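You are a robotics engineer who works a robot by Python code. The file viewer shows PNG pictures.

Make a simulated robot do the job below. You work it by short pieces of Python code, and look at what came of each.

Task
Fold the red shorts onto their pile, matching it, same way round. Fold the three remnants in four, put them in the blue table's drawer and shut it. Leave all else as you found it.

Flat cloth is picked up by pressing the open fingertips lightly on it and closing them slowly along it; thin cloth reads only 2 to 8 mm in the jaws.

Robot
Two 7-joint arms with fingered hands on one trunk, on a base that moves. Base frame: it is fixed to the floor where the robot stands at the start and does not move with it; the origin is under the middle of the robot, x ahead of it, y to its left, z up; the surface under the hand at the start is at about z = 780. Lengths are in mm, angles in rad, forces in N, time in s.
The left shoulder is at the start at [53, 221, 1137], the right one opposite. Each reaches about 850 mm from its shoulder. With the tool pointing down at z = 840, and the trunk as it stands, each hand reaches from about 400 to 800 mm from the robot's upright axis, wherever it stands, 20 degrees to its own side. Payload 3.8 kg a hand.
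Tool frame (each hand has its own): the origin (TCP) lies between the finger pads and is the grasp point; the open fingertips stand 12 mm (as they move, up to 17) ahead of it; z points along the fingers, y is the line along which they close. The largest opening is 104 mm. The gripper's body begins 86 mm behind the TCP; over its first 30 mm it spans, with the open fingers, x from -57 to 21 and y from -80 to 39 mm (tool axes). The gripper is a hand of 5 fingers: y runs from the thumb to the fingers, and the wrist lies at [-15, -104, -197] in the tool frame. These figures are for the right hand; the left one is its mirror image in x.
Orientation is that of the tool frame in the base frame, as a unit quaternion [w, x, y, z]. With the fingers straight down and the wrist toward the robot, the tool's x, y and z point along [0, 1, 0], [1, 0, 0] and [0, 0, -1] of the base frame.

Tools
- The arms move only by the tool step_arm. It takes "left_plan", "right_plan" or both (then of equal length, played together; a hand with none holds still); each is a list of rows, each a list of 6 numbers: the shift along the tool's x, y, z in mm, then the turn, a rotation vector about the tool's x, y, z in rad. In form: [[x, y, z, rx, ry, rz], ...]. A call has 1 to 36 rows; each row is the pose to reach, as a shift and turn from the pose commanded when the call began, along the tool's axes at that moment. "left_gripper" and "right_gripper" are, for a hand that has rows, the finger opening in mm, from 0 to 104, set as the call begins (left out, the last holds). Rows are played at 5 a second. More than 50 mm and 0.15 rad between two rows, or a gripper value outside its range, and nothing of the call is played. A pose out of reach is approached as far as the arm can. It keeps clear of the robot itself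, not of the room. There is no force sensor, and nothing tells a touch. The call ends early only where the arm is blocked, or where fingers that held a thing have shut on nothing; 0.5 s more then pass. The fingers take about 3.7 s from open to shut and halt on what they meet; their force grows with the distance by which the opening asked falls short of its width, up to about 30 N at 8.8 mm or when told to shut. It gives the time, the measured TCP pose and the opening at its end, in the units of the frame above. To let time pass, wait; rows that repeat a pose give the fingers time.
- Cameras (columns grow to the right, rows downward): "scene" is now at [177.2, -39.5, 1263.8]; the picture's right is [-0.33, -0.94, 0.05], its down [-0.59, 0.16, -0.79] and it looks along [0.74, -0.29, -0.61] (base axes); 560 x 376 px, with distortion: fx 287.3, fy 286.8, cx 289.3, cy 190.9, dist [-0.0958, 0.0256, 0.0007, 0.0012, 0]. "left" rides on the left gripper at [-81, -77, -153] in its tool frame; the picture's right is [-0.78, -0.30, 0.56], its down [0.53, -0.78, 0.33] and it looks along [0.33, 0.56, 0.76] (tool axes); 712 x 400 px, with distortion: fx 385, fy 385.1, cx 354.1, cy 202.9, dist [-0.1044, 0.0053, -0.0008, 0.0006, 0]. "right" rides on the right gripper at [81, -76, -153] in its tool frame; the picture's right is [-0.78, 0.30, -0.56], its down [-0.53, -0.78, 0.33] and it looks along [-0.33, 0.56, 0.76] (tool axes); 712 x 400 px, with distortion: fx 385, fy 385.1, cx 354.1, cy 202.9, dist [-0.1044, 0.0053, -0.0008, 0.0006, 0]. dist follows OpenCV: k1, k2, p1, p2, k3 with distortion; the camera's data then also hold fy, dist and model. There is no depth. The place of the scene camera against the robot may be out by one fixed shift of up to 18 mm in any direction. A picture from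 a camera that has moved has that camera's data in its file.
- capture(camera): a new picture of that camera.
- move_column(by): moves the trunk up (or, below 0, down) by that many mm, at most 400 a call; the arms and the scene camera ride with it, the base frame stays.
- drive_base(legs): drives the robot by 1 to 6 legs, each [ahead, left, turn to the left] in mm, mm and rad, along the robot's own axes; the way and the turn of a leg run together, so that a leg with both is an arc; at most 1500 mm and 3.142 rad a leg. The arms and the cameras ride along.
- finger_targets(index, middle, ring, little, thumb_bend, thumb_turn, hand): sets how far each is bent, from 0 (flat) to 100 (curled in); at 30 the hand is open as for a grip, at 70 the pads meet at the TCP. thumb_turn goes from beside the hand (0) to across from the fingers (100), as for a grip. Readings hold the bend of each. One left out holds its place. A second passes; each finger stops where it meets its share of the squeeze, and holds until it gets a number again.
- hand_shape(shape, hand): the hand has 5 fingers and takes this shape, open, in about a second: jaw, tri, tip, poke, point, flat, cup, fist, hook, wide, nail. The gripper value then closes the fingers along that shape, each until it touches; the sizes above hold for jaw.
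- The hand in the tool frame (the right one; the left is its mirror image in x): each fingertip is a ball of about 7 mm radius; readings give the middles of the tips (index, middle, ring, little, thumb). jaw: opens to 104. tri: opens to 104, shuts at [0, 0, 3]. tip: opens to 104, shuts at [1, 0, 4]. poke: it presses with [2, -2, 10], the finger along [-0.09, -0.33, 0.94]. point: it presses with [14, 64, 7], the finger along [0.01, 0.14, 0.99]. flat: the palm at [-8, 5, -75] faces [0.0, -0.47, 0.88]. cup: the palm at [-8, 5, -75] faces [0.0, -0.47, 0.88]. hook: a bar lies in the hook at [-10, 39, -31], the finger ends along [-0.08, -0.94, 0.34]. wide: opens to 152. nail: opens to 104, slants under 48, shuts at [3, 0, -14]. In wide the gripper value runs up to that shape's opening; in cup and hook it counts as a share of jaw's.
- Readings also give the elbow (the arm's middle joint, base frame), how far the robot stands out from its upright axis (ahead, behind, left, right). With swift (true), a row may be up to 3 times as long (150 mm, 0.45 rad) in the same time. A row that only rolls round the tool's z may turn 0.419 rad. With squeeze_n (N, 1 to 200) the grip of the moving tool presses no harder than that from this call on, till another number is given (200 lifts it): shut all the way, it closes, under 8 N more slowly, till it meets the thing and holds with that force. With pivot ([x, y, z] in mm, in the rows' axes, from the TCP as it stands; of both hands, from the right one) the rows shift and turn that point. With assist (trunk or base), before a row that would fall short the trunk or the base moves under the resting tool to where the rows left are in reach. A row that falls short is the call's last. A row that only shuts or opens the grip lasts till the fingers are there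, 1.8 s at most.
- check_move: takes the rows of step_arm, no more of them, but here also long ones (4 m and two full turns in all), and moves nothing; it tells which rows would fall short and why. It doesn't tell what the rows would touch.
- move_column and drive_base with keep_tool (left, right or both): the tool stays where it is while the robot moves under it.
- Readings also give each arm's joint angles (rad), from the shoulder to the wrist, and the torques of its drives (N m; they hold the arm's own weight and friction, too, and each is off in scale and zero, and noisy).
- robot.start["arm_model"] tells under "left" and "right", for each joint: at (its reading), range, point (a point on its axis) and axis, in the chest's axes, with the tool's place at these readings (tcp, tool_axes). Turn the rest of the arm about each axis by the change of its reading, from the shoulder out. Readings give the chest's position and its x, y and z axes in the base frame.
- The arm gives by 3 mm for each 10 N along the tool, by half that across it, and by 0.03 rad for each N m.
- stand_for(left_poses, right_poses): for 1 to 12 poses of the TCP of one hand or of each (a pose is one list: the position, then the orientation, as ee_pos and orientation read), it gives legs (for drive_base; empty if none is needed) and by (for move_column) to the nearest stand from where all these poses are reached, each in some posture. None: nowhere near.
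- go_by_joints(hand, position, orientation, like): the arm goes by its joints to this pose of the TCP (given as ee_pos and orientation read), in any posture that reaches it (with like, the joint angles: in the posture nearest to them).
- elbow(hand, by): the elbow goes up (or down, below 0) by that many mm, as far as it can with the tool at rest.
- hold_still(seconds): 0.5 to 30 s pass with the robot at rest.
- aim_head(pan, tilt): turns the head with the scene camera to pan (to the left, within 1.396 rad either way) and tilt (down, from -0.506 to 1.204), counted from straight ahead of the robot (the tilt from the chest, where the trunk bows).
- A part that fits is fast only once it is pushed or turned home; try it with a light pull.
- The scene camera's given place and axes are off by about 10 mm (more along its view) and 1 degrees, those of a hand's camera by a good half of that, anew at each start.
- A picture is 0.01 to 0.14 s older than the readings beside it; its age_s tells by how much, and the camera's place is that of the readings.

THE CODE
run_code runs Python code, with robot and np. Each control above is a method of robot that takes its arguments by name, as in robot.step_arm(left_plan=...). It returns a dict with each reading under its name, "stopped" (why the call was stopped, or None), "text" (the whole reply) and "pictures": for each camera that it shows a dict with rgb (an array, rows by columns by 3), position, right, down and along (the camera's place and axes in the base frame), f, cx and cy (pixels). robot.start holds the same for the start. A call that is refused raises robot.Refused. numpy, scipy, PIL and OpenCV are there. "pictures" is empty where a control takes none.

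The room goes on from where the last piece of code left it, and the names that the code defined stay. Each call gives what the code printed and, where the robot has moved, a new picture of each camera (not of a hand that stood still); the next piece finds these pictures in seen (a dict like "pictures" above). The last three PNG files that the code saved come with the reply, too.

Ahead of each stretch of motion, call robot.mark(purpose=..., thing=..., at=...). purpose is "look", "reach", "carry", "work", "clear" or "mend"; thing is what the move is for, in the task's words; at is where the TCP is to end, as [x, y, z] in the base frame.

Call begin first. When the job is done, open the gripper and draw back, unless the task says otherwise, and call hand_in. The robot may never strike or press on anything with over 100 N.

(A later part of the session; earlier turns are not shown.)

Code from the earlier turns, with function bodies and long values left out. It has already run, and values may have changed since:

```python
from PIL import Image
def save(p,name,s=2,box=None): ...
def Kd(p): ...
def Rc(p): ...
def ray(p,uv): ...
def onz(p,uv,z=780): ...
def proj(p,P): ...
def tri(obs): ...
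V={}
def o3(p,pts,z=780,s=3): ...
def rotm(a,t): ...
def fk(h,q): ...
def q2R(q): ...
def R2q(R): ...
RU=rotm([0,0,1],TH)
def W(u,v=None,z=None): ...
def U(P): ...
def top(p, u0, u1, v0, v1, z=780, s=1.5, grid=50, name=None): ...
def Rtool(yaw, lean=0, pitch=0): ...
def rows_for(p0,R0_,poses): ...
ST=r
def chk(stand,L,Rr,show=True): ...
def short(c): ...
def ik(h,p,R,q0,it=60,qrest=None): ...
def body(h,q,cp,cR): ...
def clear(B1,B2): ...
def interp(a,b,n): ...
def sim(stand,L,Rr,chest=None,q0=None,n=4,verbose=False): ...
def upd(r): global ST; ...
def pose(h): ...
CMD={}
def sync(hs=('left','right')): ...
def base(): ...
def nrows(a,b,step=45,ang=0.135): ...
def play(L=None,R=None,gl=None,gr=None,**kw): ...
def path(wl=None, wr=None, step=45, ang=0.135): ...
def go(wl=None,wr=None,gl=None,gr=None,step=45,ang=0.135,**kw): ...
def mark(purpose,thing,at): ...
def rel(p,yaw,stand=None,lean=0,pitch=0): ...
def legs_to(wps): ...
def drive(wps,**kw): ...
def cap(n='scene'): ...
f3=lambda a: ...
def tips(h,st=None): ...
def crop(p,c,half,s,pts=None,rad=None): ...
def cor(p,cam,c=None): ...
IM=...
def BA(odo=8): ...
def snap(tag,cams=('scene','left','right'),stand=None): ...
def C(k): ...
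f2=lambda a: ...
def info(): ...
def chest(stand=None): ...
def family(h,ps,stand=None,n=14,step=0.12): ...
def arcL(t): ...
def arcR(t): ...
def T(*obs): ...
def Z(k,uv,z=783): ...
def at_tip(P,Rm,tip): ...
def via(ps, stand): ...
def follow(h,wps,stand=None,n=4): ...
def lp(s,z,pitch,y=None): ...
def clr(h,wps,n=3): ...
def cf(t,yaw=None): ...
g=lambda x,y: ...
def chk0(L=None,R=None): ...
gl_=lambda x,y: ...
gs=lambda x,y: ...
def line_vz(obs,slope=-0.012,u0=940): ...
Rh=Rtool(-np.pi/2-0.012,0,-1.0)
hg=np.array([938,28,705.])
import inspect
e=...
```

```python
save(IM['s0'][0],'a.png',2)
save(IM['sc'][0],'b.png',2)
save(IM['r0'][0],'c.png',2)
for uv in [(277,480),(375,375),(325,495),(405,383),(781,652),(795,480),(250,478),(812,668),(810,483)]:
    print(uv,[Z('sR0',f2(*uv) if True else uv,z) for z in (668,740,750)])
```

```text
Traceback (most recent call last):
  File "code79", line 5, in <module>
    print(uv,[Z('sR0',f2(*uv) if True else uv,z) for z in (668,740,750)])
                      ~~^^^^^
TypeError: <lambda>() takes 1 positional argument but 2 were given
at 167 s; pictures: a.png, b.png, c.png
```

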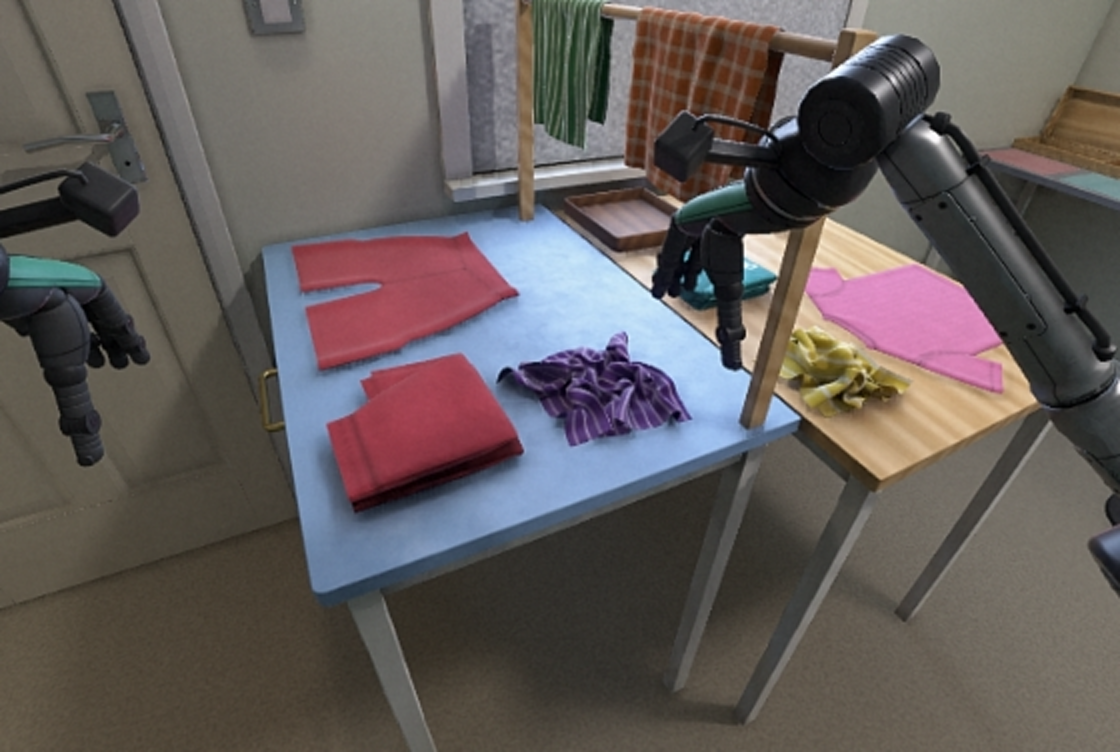

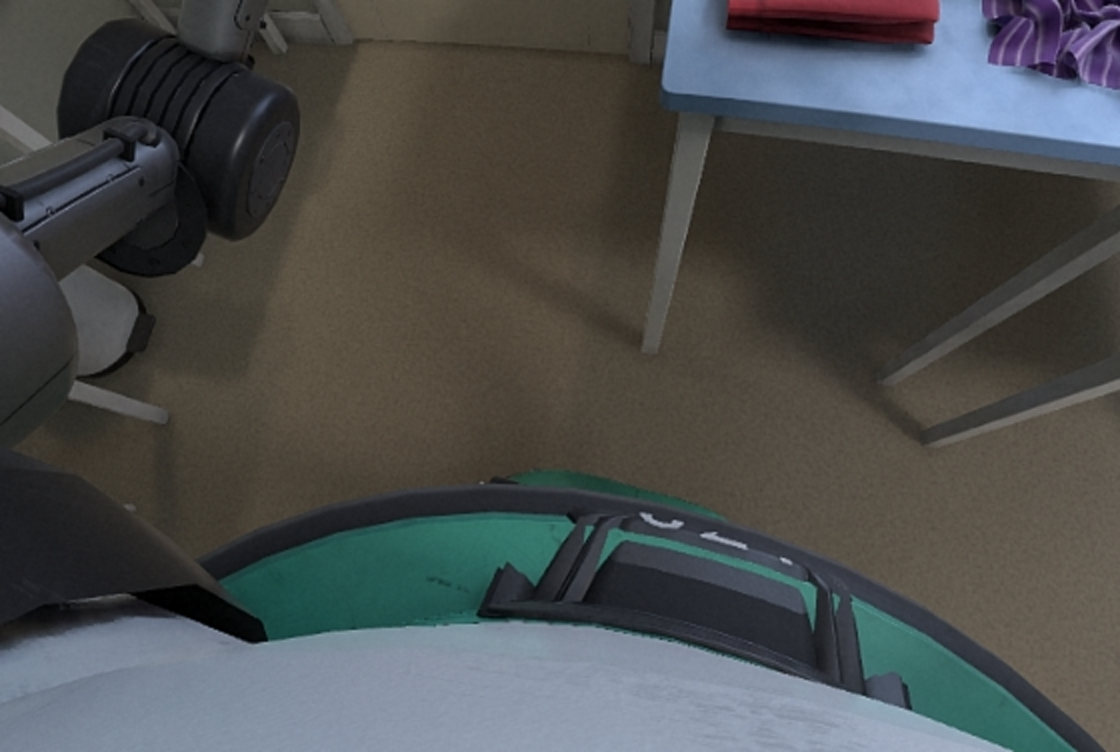

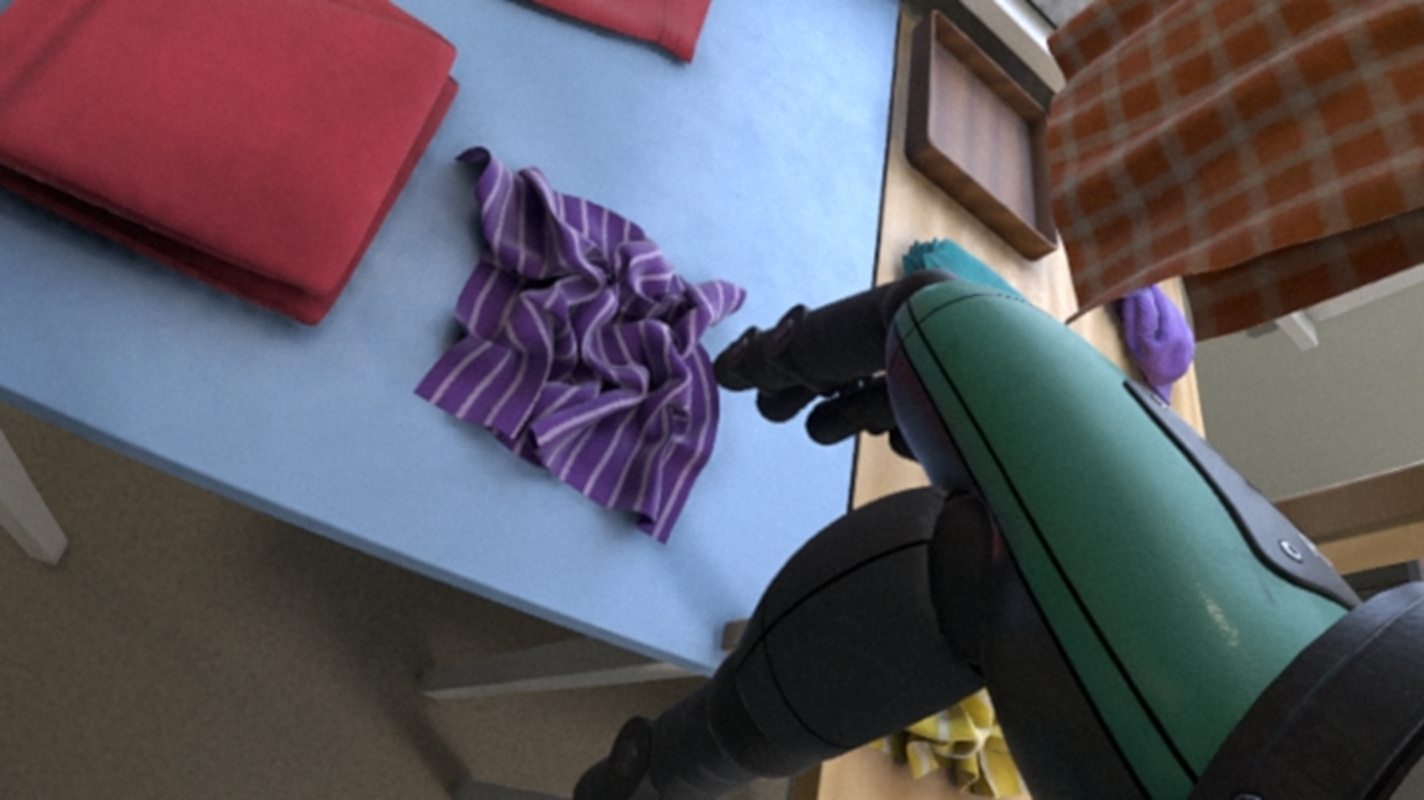

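```python
im=crop(C('sR0'),(270,265),(160,100),4);Image.fromarray(im).save('a.png')
for uv in [(277,480),(375,375),(325,495),(405,383),(781,652),(795,480),(250,478),(812,668),(810,483)]:
    print(uv,[Z('sR0',f2(uv),z) for z in (668,740,750)])
```

```text
(277, 480) [array([[1293.3,  139.9,  668. ]]), array([[1225.3,  173.2,  740. ]]), array([[1215.8,  177.8,  750. ]])]
(375, 375) [array([[1281.8,  -70. ,  668. ]]), array([[1215.3,  -10.1,  740. ]]), array([[1206. ,   -1.8,  750. ]])]
(325, 495) [array([[1216.1,  138. ,  668. ]]), array([[1157.8,  171.6,  740. ]]), array([[1149.7,  176.3,  750. ]])]
(405, 383) [array([[1226.9,  -68.5,  668. ]]), array([[1167.3,   -8.8,  740. ]]), array([[1159. ,   -0.5,  750. ]])]
(781, 652) [array([[667.1, 152.3, 668. ]]), array([[678.2, 184.1, 740. ]]), array([[679.8, 188.5, 750. ]])]
(795, 480) [array([[674.2, -60.7, 668. ]]), array([[684.4,  -2. , 740. ]]), array([[685.8,   6.2, 750. ]])]
(250, 478) [array([[1331.6,  149.5,  668. ]]), array([[1258.8,  181.7,  740. ]]), array([[1248.6,  186.1,  750. ]])]
(812, 668) [array([[637.2, 159.1, 668. ]]), array([[652.1, 190. , 740. ]]), array([[654.2, 194.3, 750. ]])]
(810, 483) [array([[656.6, -61.4, 668. ]]), array([[669. ,  -2.6, 740. ]]), array([[670.7,   5.5, 750. ]])]
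at 167 s; pictures: a.png
```

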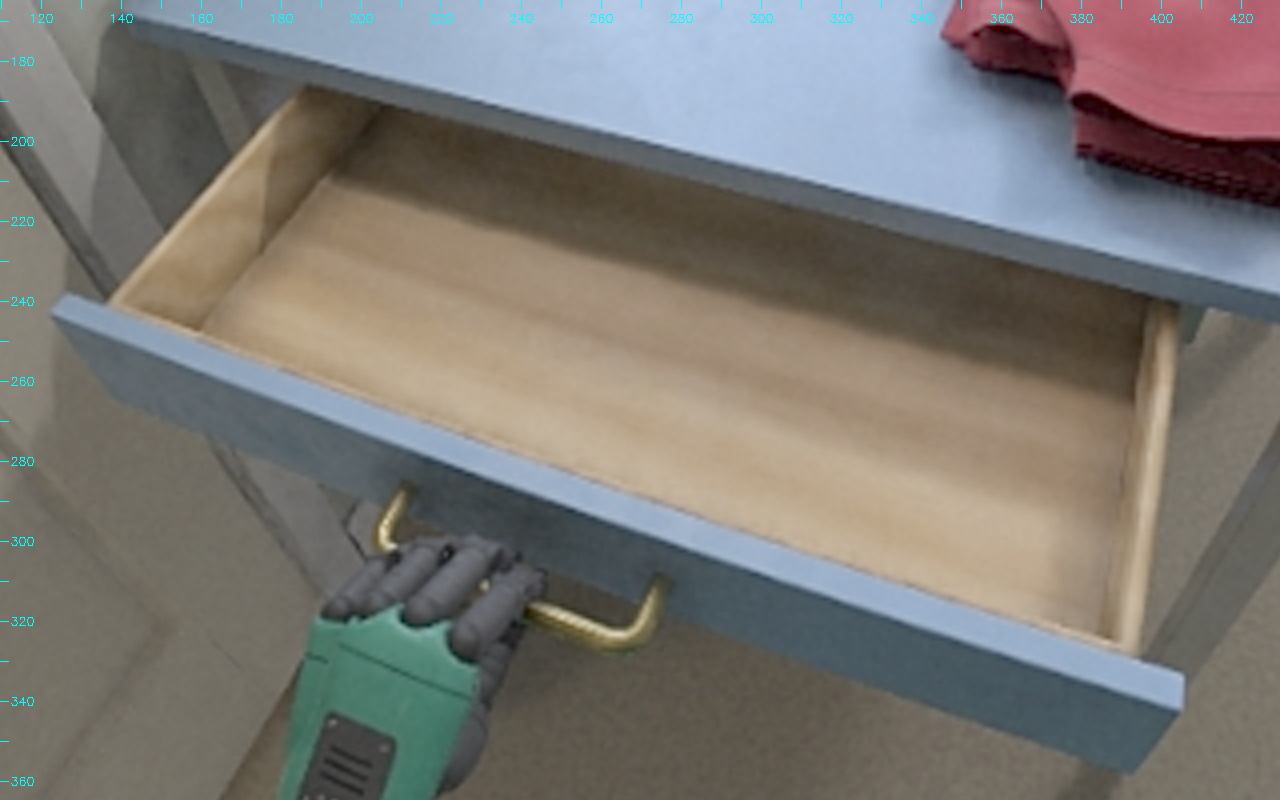

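```python
ims=[k for k in IM if k[0]=='s']
for k in ims:
    p=IM[k][0];a=RU.T@np.array(p['along']);print(k,np.round(U(p['position'])),'az %.2f el %.2f'%(np.arctan2(a[1],a[0]),np.arcsin(a[2])),end=' | ')
print()
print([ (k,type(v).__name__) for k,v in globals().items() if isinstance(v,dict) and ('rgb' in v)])
```

```text
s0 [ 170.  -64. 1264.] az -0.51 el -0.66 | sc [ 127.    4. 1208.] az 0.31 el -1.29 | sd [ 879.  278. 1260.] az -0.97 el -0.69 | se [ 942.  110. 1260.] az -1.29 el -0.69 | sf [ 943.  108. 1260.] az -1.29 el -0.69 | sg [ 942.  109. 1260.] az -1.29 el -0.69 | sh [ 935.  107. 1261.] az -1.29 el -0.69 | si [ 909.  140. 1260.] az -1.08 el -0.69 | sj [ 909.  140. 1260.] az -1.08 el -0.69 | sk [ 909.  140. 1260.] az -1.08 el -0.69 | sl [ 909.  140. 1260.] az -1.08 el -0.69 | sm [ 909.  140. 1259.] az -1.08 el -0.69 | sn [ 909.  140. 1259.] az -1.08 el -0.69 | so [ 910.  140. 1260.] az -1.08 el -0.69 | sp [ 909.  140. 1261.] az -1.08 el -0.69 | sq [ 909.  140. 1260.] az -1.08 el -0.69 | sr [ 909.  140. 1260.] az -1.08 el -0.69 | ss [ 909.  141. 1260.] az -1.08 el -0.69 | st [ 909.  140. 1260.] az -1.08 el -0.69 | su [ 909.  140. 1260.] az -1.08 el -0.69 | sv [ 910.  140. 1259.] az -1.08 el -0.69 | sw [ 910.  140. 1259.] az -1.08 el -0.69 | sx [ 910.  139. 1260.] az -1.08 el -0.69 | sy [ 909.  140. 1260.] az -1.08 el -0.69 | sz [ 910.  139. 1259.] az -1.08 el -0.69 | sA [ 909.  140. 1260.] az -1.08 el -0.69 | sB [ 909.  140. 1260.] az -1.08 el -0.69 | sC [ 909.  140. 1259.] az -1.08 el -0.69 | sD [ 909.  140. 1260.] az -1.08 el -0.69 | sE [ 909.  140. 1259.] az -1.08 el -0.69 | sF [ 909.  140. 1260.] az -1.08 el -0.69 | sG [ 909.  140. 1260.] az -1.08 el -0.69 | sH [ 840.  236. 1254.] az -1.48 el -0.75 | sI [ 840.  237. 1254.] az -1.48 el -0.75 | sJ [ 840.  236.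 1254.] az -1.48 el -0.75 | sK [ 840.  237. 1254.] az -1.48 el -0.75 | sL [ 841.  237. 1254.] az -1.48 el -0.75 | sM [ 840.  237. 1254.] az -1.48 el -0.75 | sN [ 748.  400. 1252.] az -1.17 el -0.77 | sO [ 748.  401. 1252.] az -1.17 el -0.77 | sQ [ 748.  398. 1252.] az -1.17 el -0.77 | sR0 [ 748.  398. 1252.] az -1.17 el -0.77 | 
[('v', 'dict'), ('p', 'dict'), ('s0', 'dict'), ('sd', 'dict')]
at 167 s; pictures: none, as the robot has not moved
```

```python
import os,glob
print(sorted(glob.glob('*.png'))[:80])
def finddeep(o,path,depth=0):
    if isinstance(o,dict):
        if 'rgb' in o and 'along' in o:
            a=RU.T@np.array(o['along']);print(path,o['rgb'].shape,np.round(U(o['position'])),'az %.2f el %.2f'%(np.arctan2(a[1],a[0]),np.arcsin(a[2])))
        elif depth<3:
            for k,v_ in o.items(): finddeep(v_,path+'.'+str(k),depth+1)
    elif isinstance(o,(list,tuple)) and depth<3 and len(o)<50:
        for i,v_ in enumerate(o): finddeep(v_,path+'[%d]'%i,depth+1)
for k,v_ in list(globals().items()):
    if k in('IM','__builtins__','v_','seen') or k.startswith('__'): continue
    finddeep(v_,k)
```

```text
['a.png', 'b.png', 'c.png', 's0.png', 't0.png', 't1.png', 't2.png', 'v.png', 'v_a.png', 'v_b.png', 'v_c.png', 'z1.png', 'z2.png', 'z3.png']
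v (400, 712, 3) [ 522.   21. 1136.] az 0.39 el -0.87
S0.scene (376, 560, 3) [ 170.  -64. 1264.] az -0.51 el -0.66
S0.right (400, 712, 3) [ 432. -264. 1152.] az -0.69 el -0.87
S0.left (400, 712, 3) [ 522.   21. 1136.] az 0.39 el -0.87
V.a (376, 560, 3) [ 102. -129. 1293.] az -1.35 el -0.41
V.b (376, 560, 3) [ 136.   90. 1280.] az 1.03 el -0.51
V.c (376, 560, 3) [ 127.    4. 1208.] az 0.31 el -1.29
V.d (376, 560, 3) [ 879.  278. 1260.] az -0.97 el -0.69
V.dr (400, 712, 3) [1033.  -15. 1152.] az -1.13 el -0.87
V.dl (400, 712, 3) [1017.  282. 1063.] az -0.64 el -0.87
V.e (376, 560, 3) [ 946.  112. 1246.] az -1.30 el -0.69
p (376, 560, 3) [ 748.  398. 1252.] az -1.17 el -0.77
st.pictures.scene (376, 560, 3) [ 170.  -64. 1264.] az -0.51 el -0.66
st.pictures.right (400, 712, 3) [ 432. -264. 1152.] az -0.69 el -0.87
st.pictures.left (400, 712, 3) [ 522.   21. 1136.] az 0.39 el -0.87
obs[0][0] (376, 560, 3) [ 170.  -64. 1264.] az -0.51 el -0.66
obs[1][0] (376, 560, 3) [ 879.  278. 1260.] az -0.97 el -0.69
obs[2][0] (400, 712, 3) [ 522.   21. 1136.] az 0.39 el -0.87
s0 (376, 560, 3) [ 172.  -60. 1250.] az -0.52 el -0.65
sd (376, 560, 3) [ 883.  282. 1246.] az -0.98 el -0.69
at 167 s; pictures: none, as the robot has not moved
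```

```python
save(V['a'],'a.png',2.5);save(V['b'],'b.png',2.5)
Va=cor(V['a'],'scene')
im=top(Va,-1200,1500,-3400,300,z=0,s=0.33,grid=200,name='c.png')
```

```text
at 167 s; pictures: a.png, b.png, c.png
```

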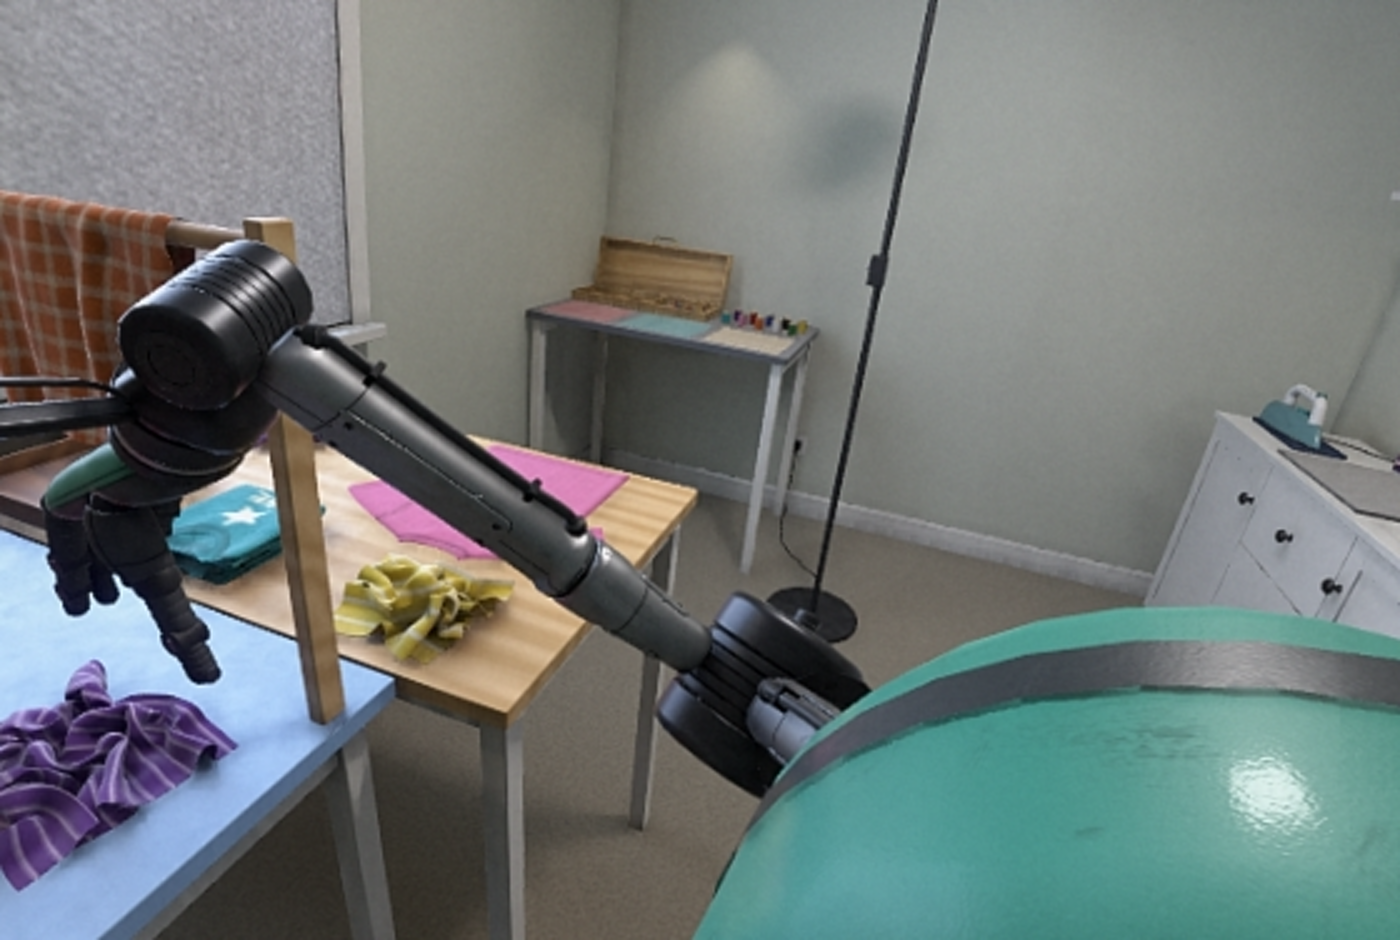

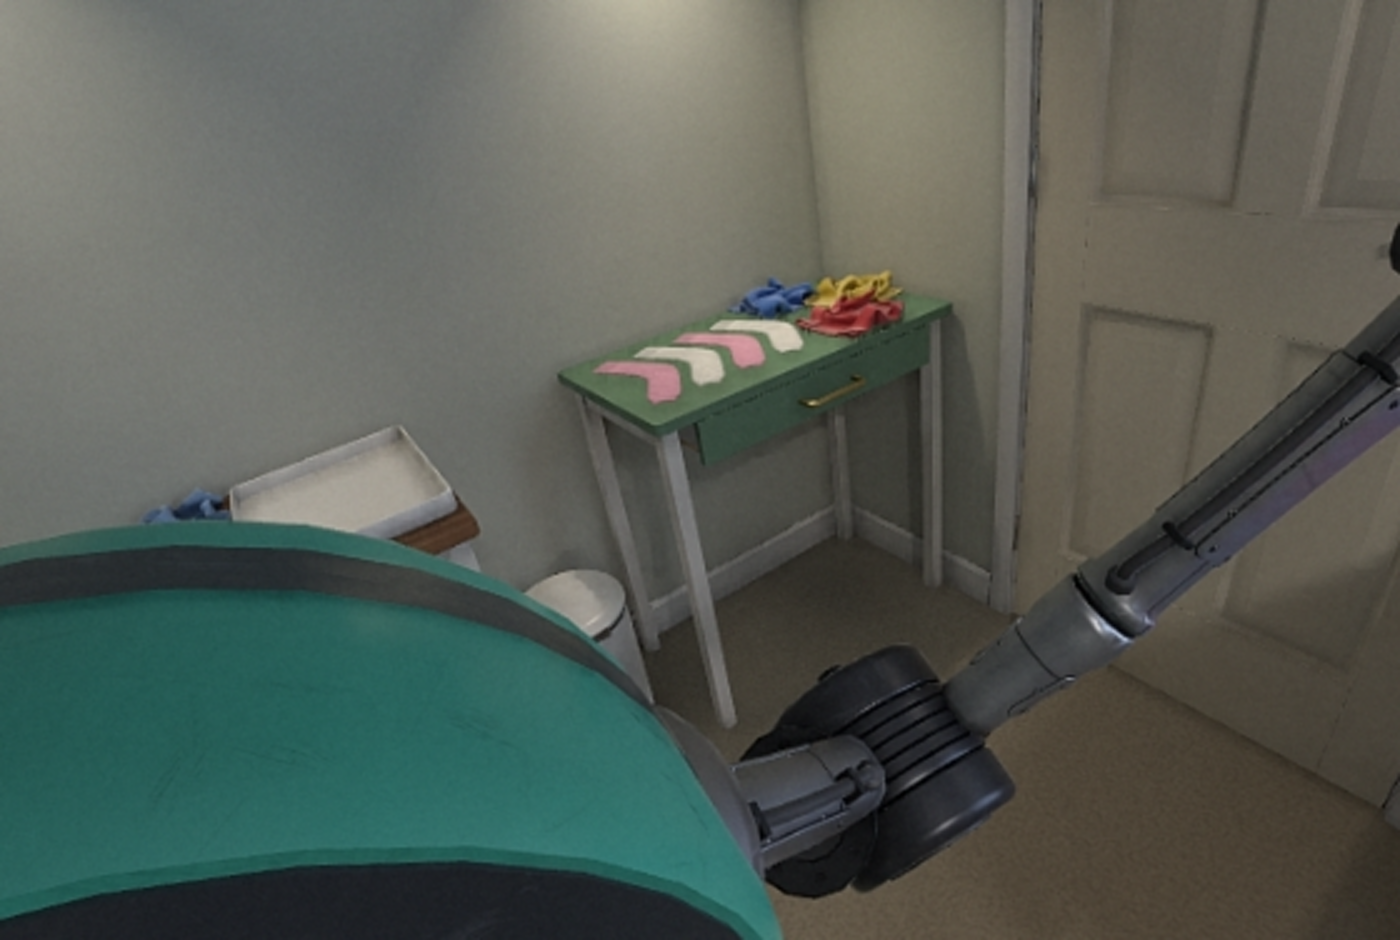

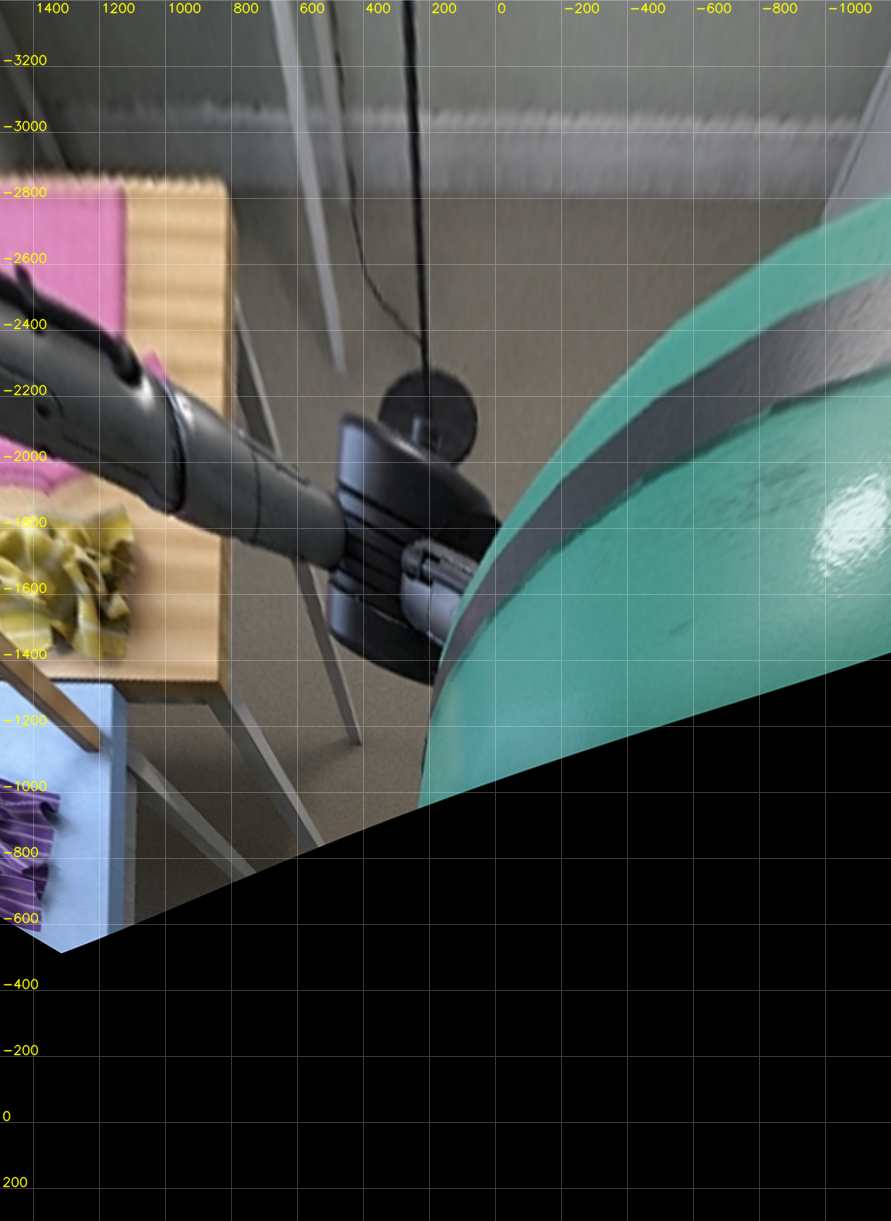

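```python
p0,Rh_=CMD['left'];d=np.array([-0.012,1,0])
w=[(p0+d*42,Rh_)];print(chk0(*path(w,None,10)));follow('left',w)
zt=Rh_[:,2];print(zt)
```

```text
OK
[940. 285. 703.] e 0 elbow [1110.  681.  957.] wrist [958. 507. 722.] [-0.54  0.81 -0.59  1.86 -2.11 -1.02  2.51]
[-0.01 -0.84 -0.54]
at 167 s; pictures: scene
```

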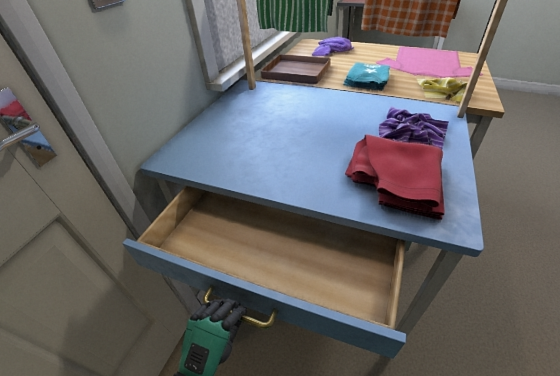

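```python
mark('work',"blue table's drawer",p0+d*34)
r=go([(p0+d*21,Rh_)],step=10.5)
e=pose('left')[0]-CMD['left'][0]
if not r['stopped'] and e[1]>-13:
    r=go([(p0+d*42,Rh_)],step=10.5)
info()
```

```text
left at [942.4 254.  703.3] err [  2.1 -10.    0.3] rot 0.008 gap 0.0 elbow [1106.  670.  945.]
left at [942.8 275.4 703.4] err [ 2.7 -9.6  0.4] rot 0.009 gap 0.0 elbow [1108.  681.  953.]
left tq [-3.78, 2.52, -1.18, 6.52, -2.0, -1.79, 0.49] bend [72.0, 72.0, 71.0, 70.0, 68.0, 100.0] tipz [697.1 695.3 697.4 709.7 690. ]
right tq [8.04, 7.64, 6.48, 0.88, -0.73, 0.43, 0.05] bend [53.0, 53.0, 53.0, 53.0, 52.0, 100.0] tipz [947.4 947.7 951.4 962.2 948.6]
at 169 s; pictures: scene, left
```

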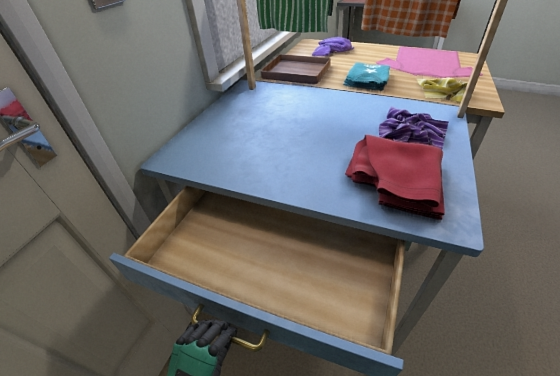

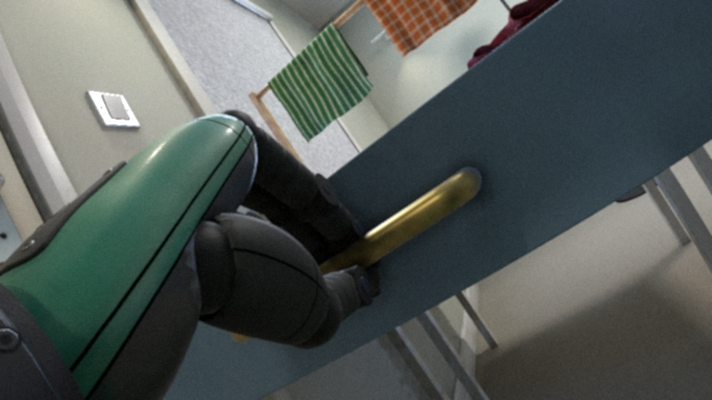

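```python
snap('S',['scene','left'])
HG_OPEN=pose('left')[0].copy()
pm=pose('left')[0]
wl=[(pm+[-1,1,0],Rh_),(pm+[-1,1,0]-50*zt,Rh_),(pm+[-8,25,110],Rtool(-np.pi/2,0,-0.95))]
for pit,z,x in[(-0.9,960,520),(-0.6,940,480),(-0.9,980,560)]:
    tl=rel((x,210,z),-0.1,pitch=pit);tr=rel((x,-210,z),0.1,pitch=pit)
    print(pit,z,x,chk0(*path(wl+[tl],[CMD['right']]*2+[tr])))
    follow('left',wl+[tl]);follow('right',[tr])
    b=base();Rz=rotm([0,0,1],-b[2])
    for h,t in(('left',tl),('right',tr)):
        print(h,[tuple(np.round(Rz@(e-[b[0],b[1],0])).astype(int).tolist()) for k,e,q in family(h,t)[::3]])
```

```text
-0.9 960 520 OK
[942. 276. 703.] e 0 elbow [1108.  680.  954.] wrist [960. 499. 722.] [-0.53  0.79 -0.57  1.86 -2.11 -1.    2.51]
[942. 319. 730.] e 0 elbow [1125.  696.  988.] wrist [960. 541. 749.] [-0.69  0.88 -0.54  1.98 -2.11 -1.09  2.48]
[935. 300. 813.] e 0 elbow [1154.  694. 1035.] wrist [950. 522. 843.] [-0.91  1.03 -0.34  2.35 -1.87 -1.01  2.24]
[971.  74. 960.] e 0 elbow [1178.  558.  988.] wrist [ 982.  294. 1001.] [ 0.05  1.08 -0.31  2.38 -0.5  -0.74  1.41]
[554.  25. 960.] e 0 elbow [ 216.  408. 1057.] wrist [ 492.  236. 1001.] [ 0.47  1.33 -0.78  2.38 -0.57 -0.88  1.72]
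left [(117, 503, 1091), (110, 502, 1079), (102, 500, 1065), (91, 495, 1043), (75, 484, 1010), (48, 451, 955), (32, 416, 919), (21, 377, 891), (14, 336, 870), (11, 292, 856)]
right [(132, -503, 1116), (126, -504, 1105), (120, -504, 1094), (113, -503, 1082), (106, -502, 1068), (91, -496, 1040), (74, -483, 1006), (54, -459, 964), (36, -425, 926), (24, -387, 896)]
-0.6 940 480 left: row 10, 11, 12, 13, 14 (row 10: joint 4 at its end (1 is at the shoulder); short by 10.0 mm and 0.017 rad; another posture of the arm reaches the last
[942. 276. 703.] e 0 elbow [1108.  680.  954.] wrist [960. 499. 722.] [-0.53  0.79 -0.57  1.86 -2.11 -1.    2.51]
[942. 319. 730.] e 0 elbow [1125.  696.  988.] wrist [960. 541. 749.] [-0.69  0.88 -0.54  1.98 -2.11 -1.09  2.48]
[935. 300. 813.] e 0 elbow [1154.  694. 1035.] wrist [950. 522. 843.] [-0.91  1.03 -0.34  2.35 -1.87 -1.01  2.24]
[966. 114. 940.] e 9 elbow [1205.  549. 1047.] wrist [ 982.  307. 1041.] [ 0.12  1.29 -0.31  2.48 -0.   -0.91  1.27]
[549.  65. 940.] e 9 elbow [ 207.  411. 1093.] wrist [ 489.  248. 1041.] [ 0.58  1.44 -0.8   2.48 -0.05 -0.92  1.47]
left []
right []
-0.9 980 560 OK
[942. 276. 703.] e 0 elbow [1108.  680.  954.] wrist [960. 499. 722.] [-0.53  0.79 -0.57  1.86 -2.11 -1.    2.51]
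[942. 319. 730.] e 0 elbow [1125.  696.  988.] wrist [960. 541. 749.] [-0.69  0.88 -0.54  1.98 -2.11 -1.09  2.48]
[935. 300. 813.] e 0 elbow [1154.  694. 1035.] wrist [950. 522. 843.] [-0.91  1.03 -0.34  2.35 -1.87 -1.01  2.24]
[976.  35. 980.] e 0 elbow [1175.  522.  982.] wrist [ 987.  254. 1021.] [ 0.29  1.03 -0.41  2.28 -0.34 -0.73  1.29]
[558. -15. 980.] e 0 elbow [ 231.  390. 1033.] wrist [ 496.  196. 1021.] [ 0.54  1.21 -0.71  2.28 -0.41 -0.8   1.54]
left [(142, 497, 1098), (136, 496, 1082), (129, 494, 1063), (120, 489, 1040), (108, 478, 1008), (90, 448, 956), (78, 414, 918), (70, 374, 888), (65, 328, 865), (63, 279, 850)]
right [(153, -497, 1119), (146, -498, 1103), (140, -497, 1088), (133, -496, 1070), (125, -492, 1049), (110, -479, 1009), (96, -458, 970), (83, -428, 930), (73, -389, 897), (66, -345, 872)]
at 169 s; pictures: scene
```

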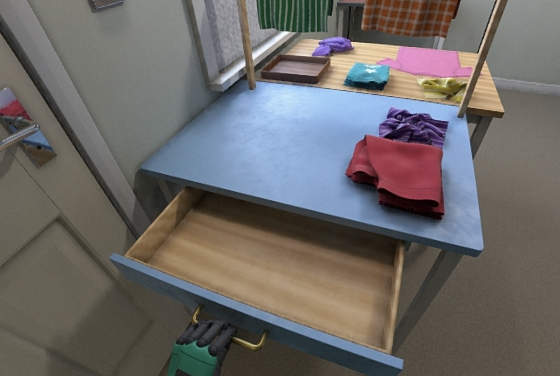

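```python
tl=rel((520,200,950),-0.1,pitch=-0.9);tr=rel((520,-200,950),0.1,pitch=-0.9)
mark('clear',"blue table's drawer",tl[0])
L=[(pm+[-1,4,0],Rh_),(pm+[-1,1,0],Rh_),(pm+[-1,1,0],Rh_),(pm+[-1,1,0],Rh_)]
r=play(L,None,gl=28)
print(ST['left_finger_gap'],ST['left_bend'])
snap('S2',['scene','left'])
```

```text
left at [942.2 275.7 704.2] err [ 0.4 -0.7  0.8] rot 0.003 gap 27.4 elbow [1108.  681.  954.]
27.4 [61.0, 60.0, 61.0, 59.0, 58.0, 100.0]
at 170 s; pictures: scene, left
```

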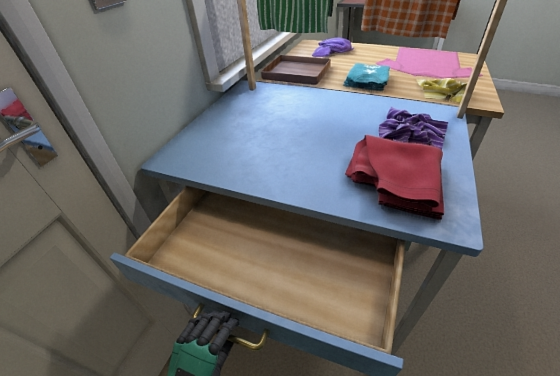

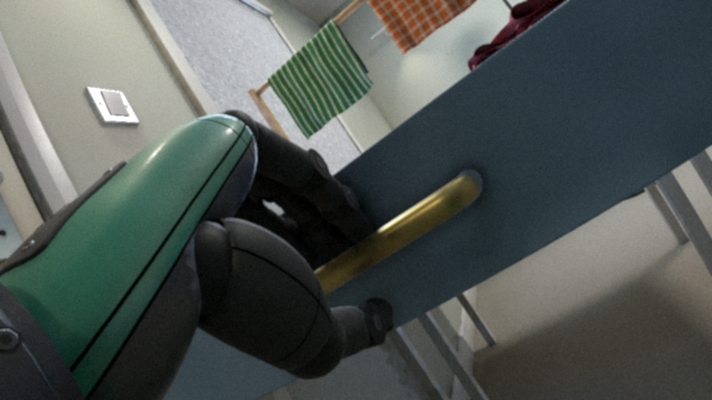

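```python
wl=[(pm+[-1,1,0]-50*zt,Rh_),(pm+[-8,25,110],Rtool(-np.pi/2,0,-0.95)),tl]
mid=interp(CMD['right'],tr,3)
wr=[mid[0],mid[1],tr]
L,R=path(wl,wr,step=[25,45,45]);c=chk0(L,R);print(c,len(L));assert c=='OK'
r=play(L,R)
print(ST['stands out'])
```

```text
OK 12
left at [961.2  71.2 949. ] err [ 0.3 -1.9 -1. ] rot 0.004 gap 28.2 elbow [1167.  557.  971.]
right at [564.3  24.8 949.4] err [ 0.6 -1.2 -0.6] rot 0.003 gap 44.0 elbow [ 224.  406. 1037.]
[560.0, 380.0, 540.0, 560.0]
at 174 s; pictures: scene, right, left
```

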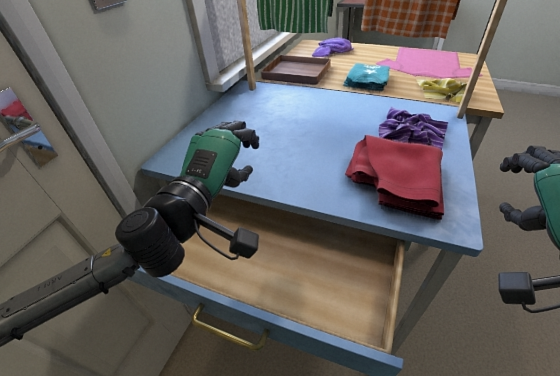

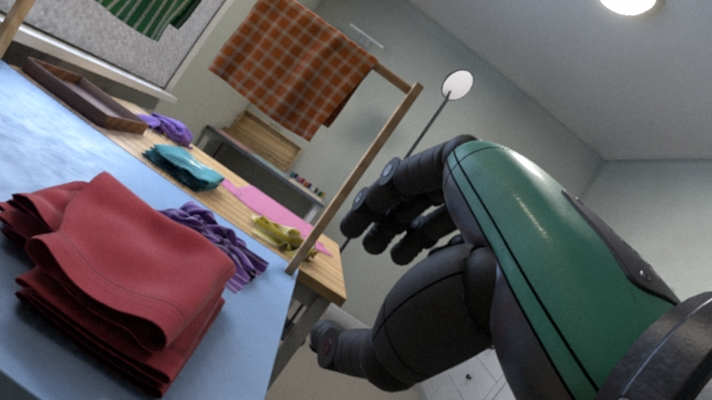

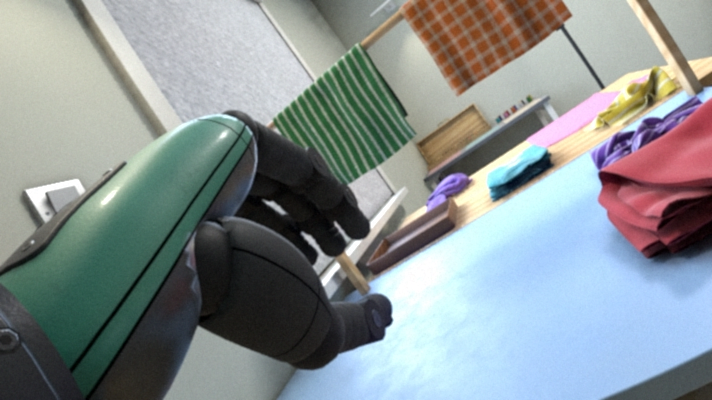

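```python
snap('S3')
mark('look','way to the remnants',pose('right')[0])
r=upd(robot.aim_head(pan=-0.7,tilt=0.45))
snap('T',['scene'])
save(IM['sT'][0],'a.png',2.5)
im=top(C('sT'),-1600,1000,-3000,800,z=0,s=0.3,grid=200,name='b.png')
```

```text
at 176 s; pictures: scene, a.png, b.png
```

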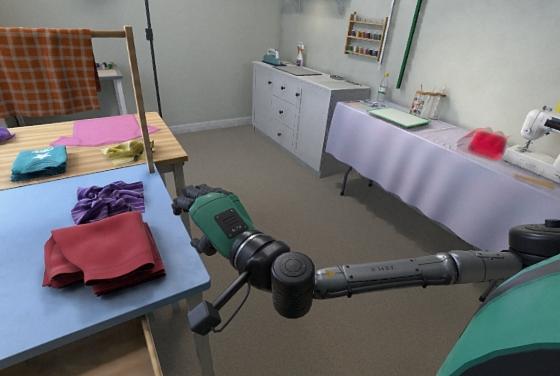

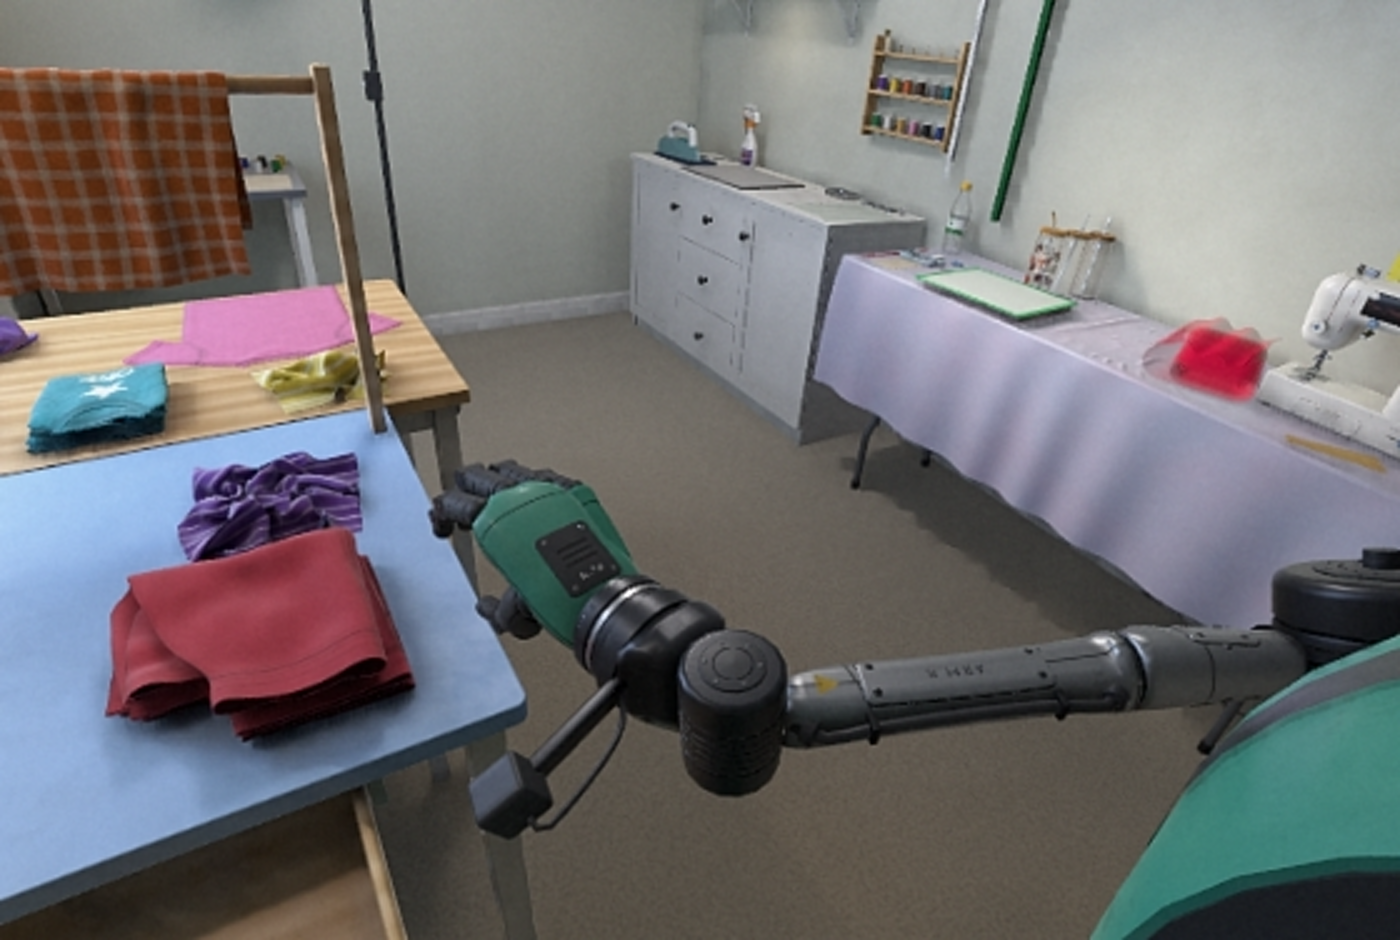

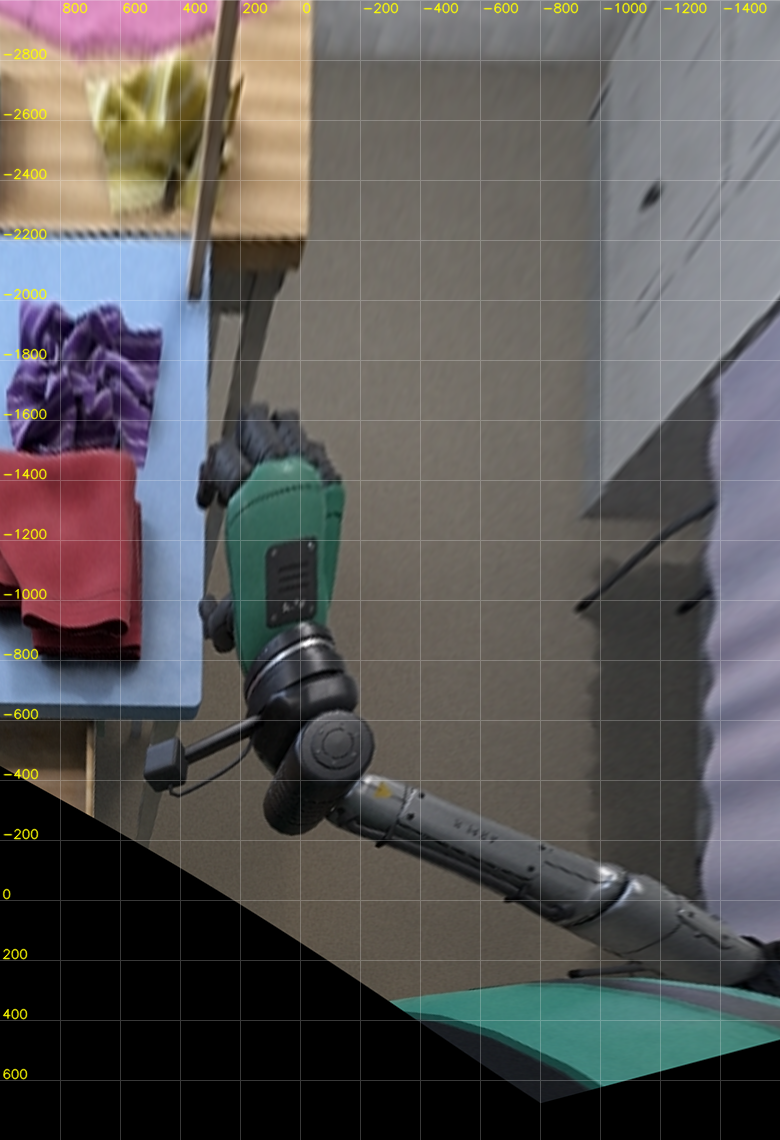

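```python
stand1=(-130,-1000,-1.1)
mark('reach','remnants',rel((520,-200,950),0,stand1)[0])
r=upd(robot.elbow(hand='right',by=-150));print(U(ST['right_elbow']),ST['stands out'])
r=upd(robot.aim_head(pan=0.0,tilt=0.55))
r=drive([(230,470,-1.7),(-120,-100,-1.62),stand1])
snap('U')
save(IM['sU'][0],'a.png',2.5)
im=top(C('sU'),-400,1600,-3000,-900,z=0,s=0.5,grid=100,name='b.png')
```

```text
[330.3  497.52 889.1 ] [560.0, 380.0, 540.0, 450.0]
base [-106.89 -990.     -1.07] stands out [560.0, 370.0, 540.0, 450.0]
at 193 s; pictures: scene, right, left, a.png, b.png
```

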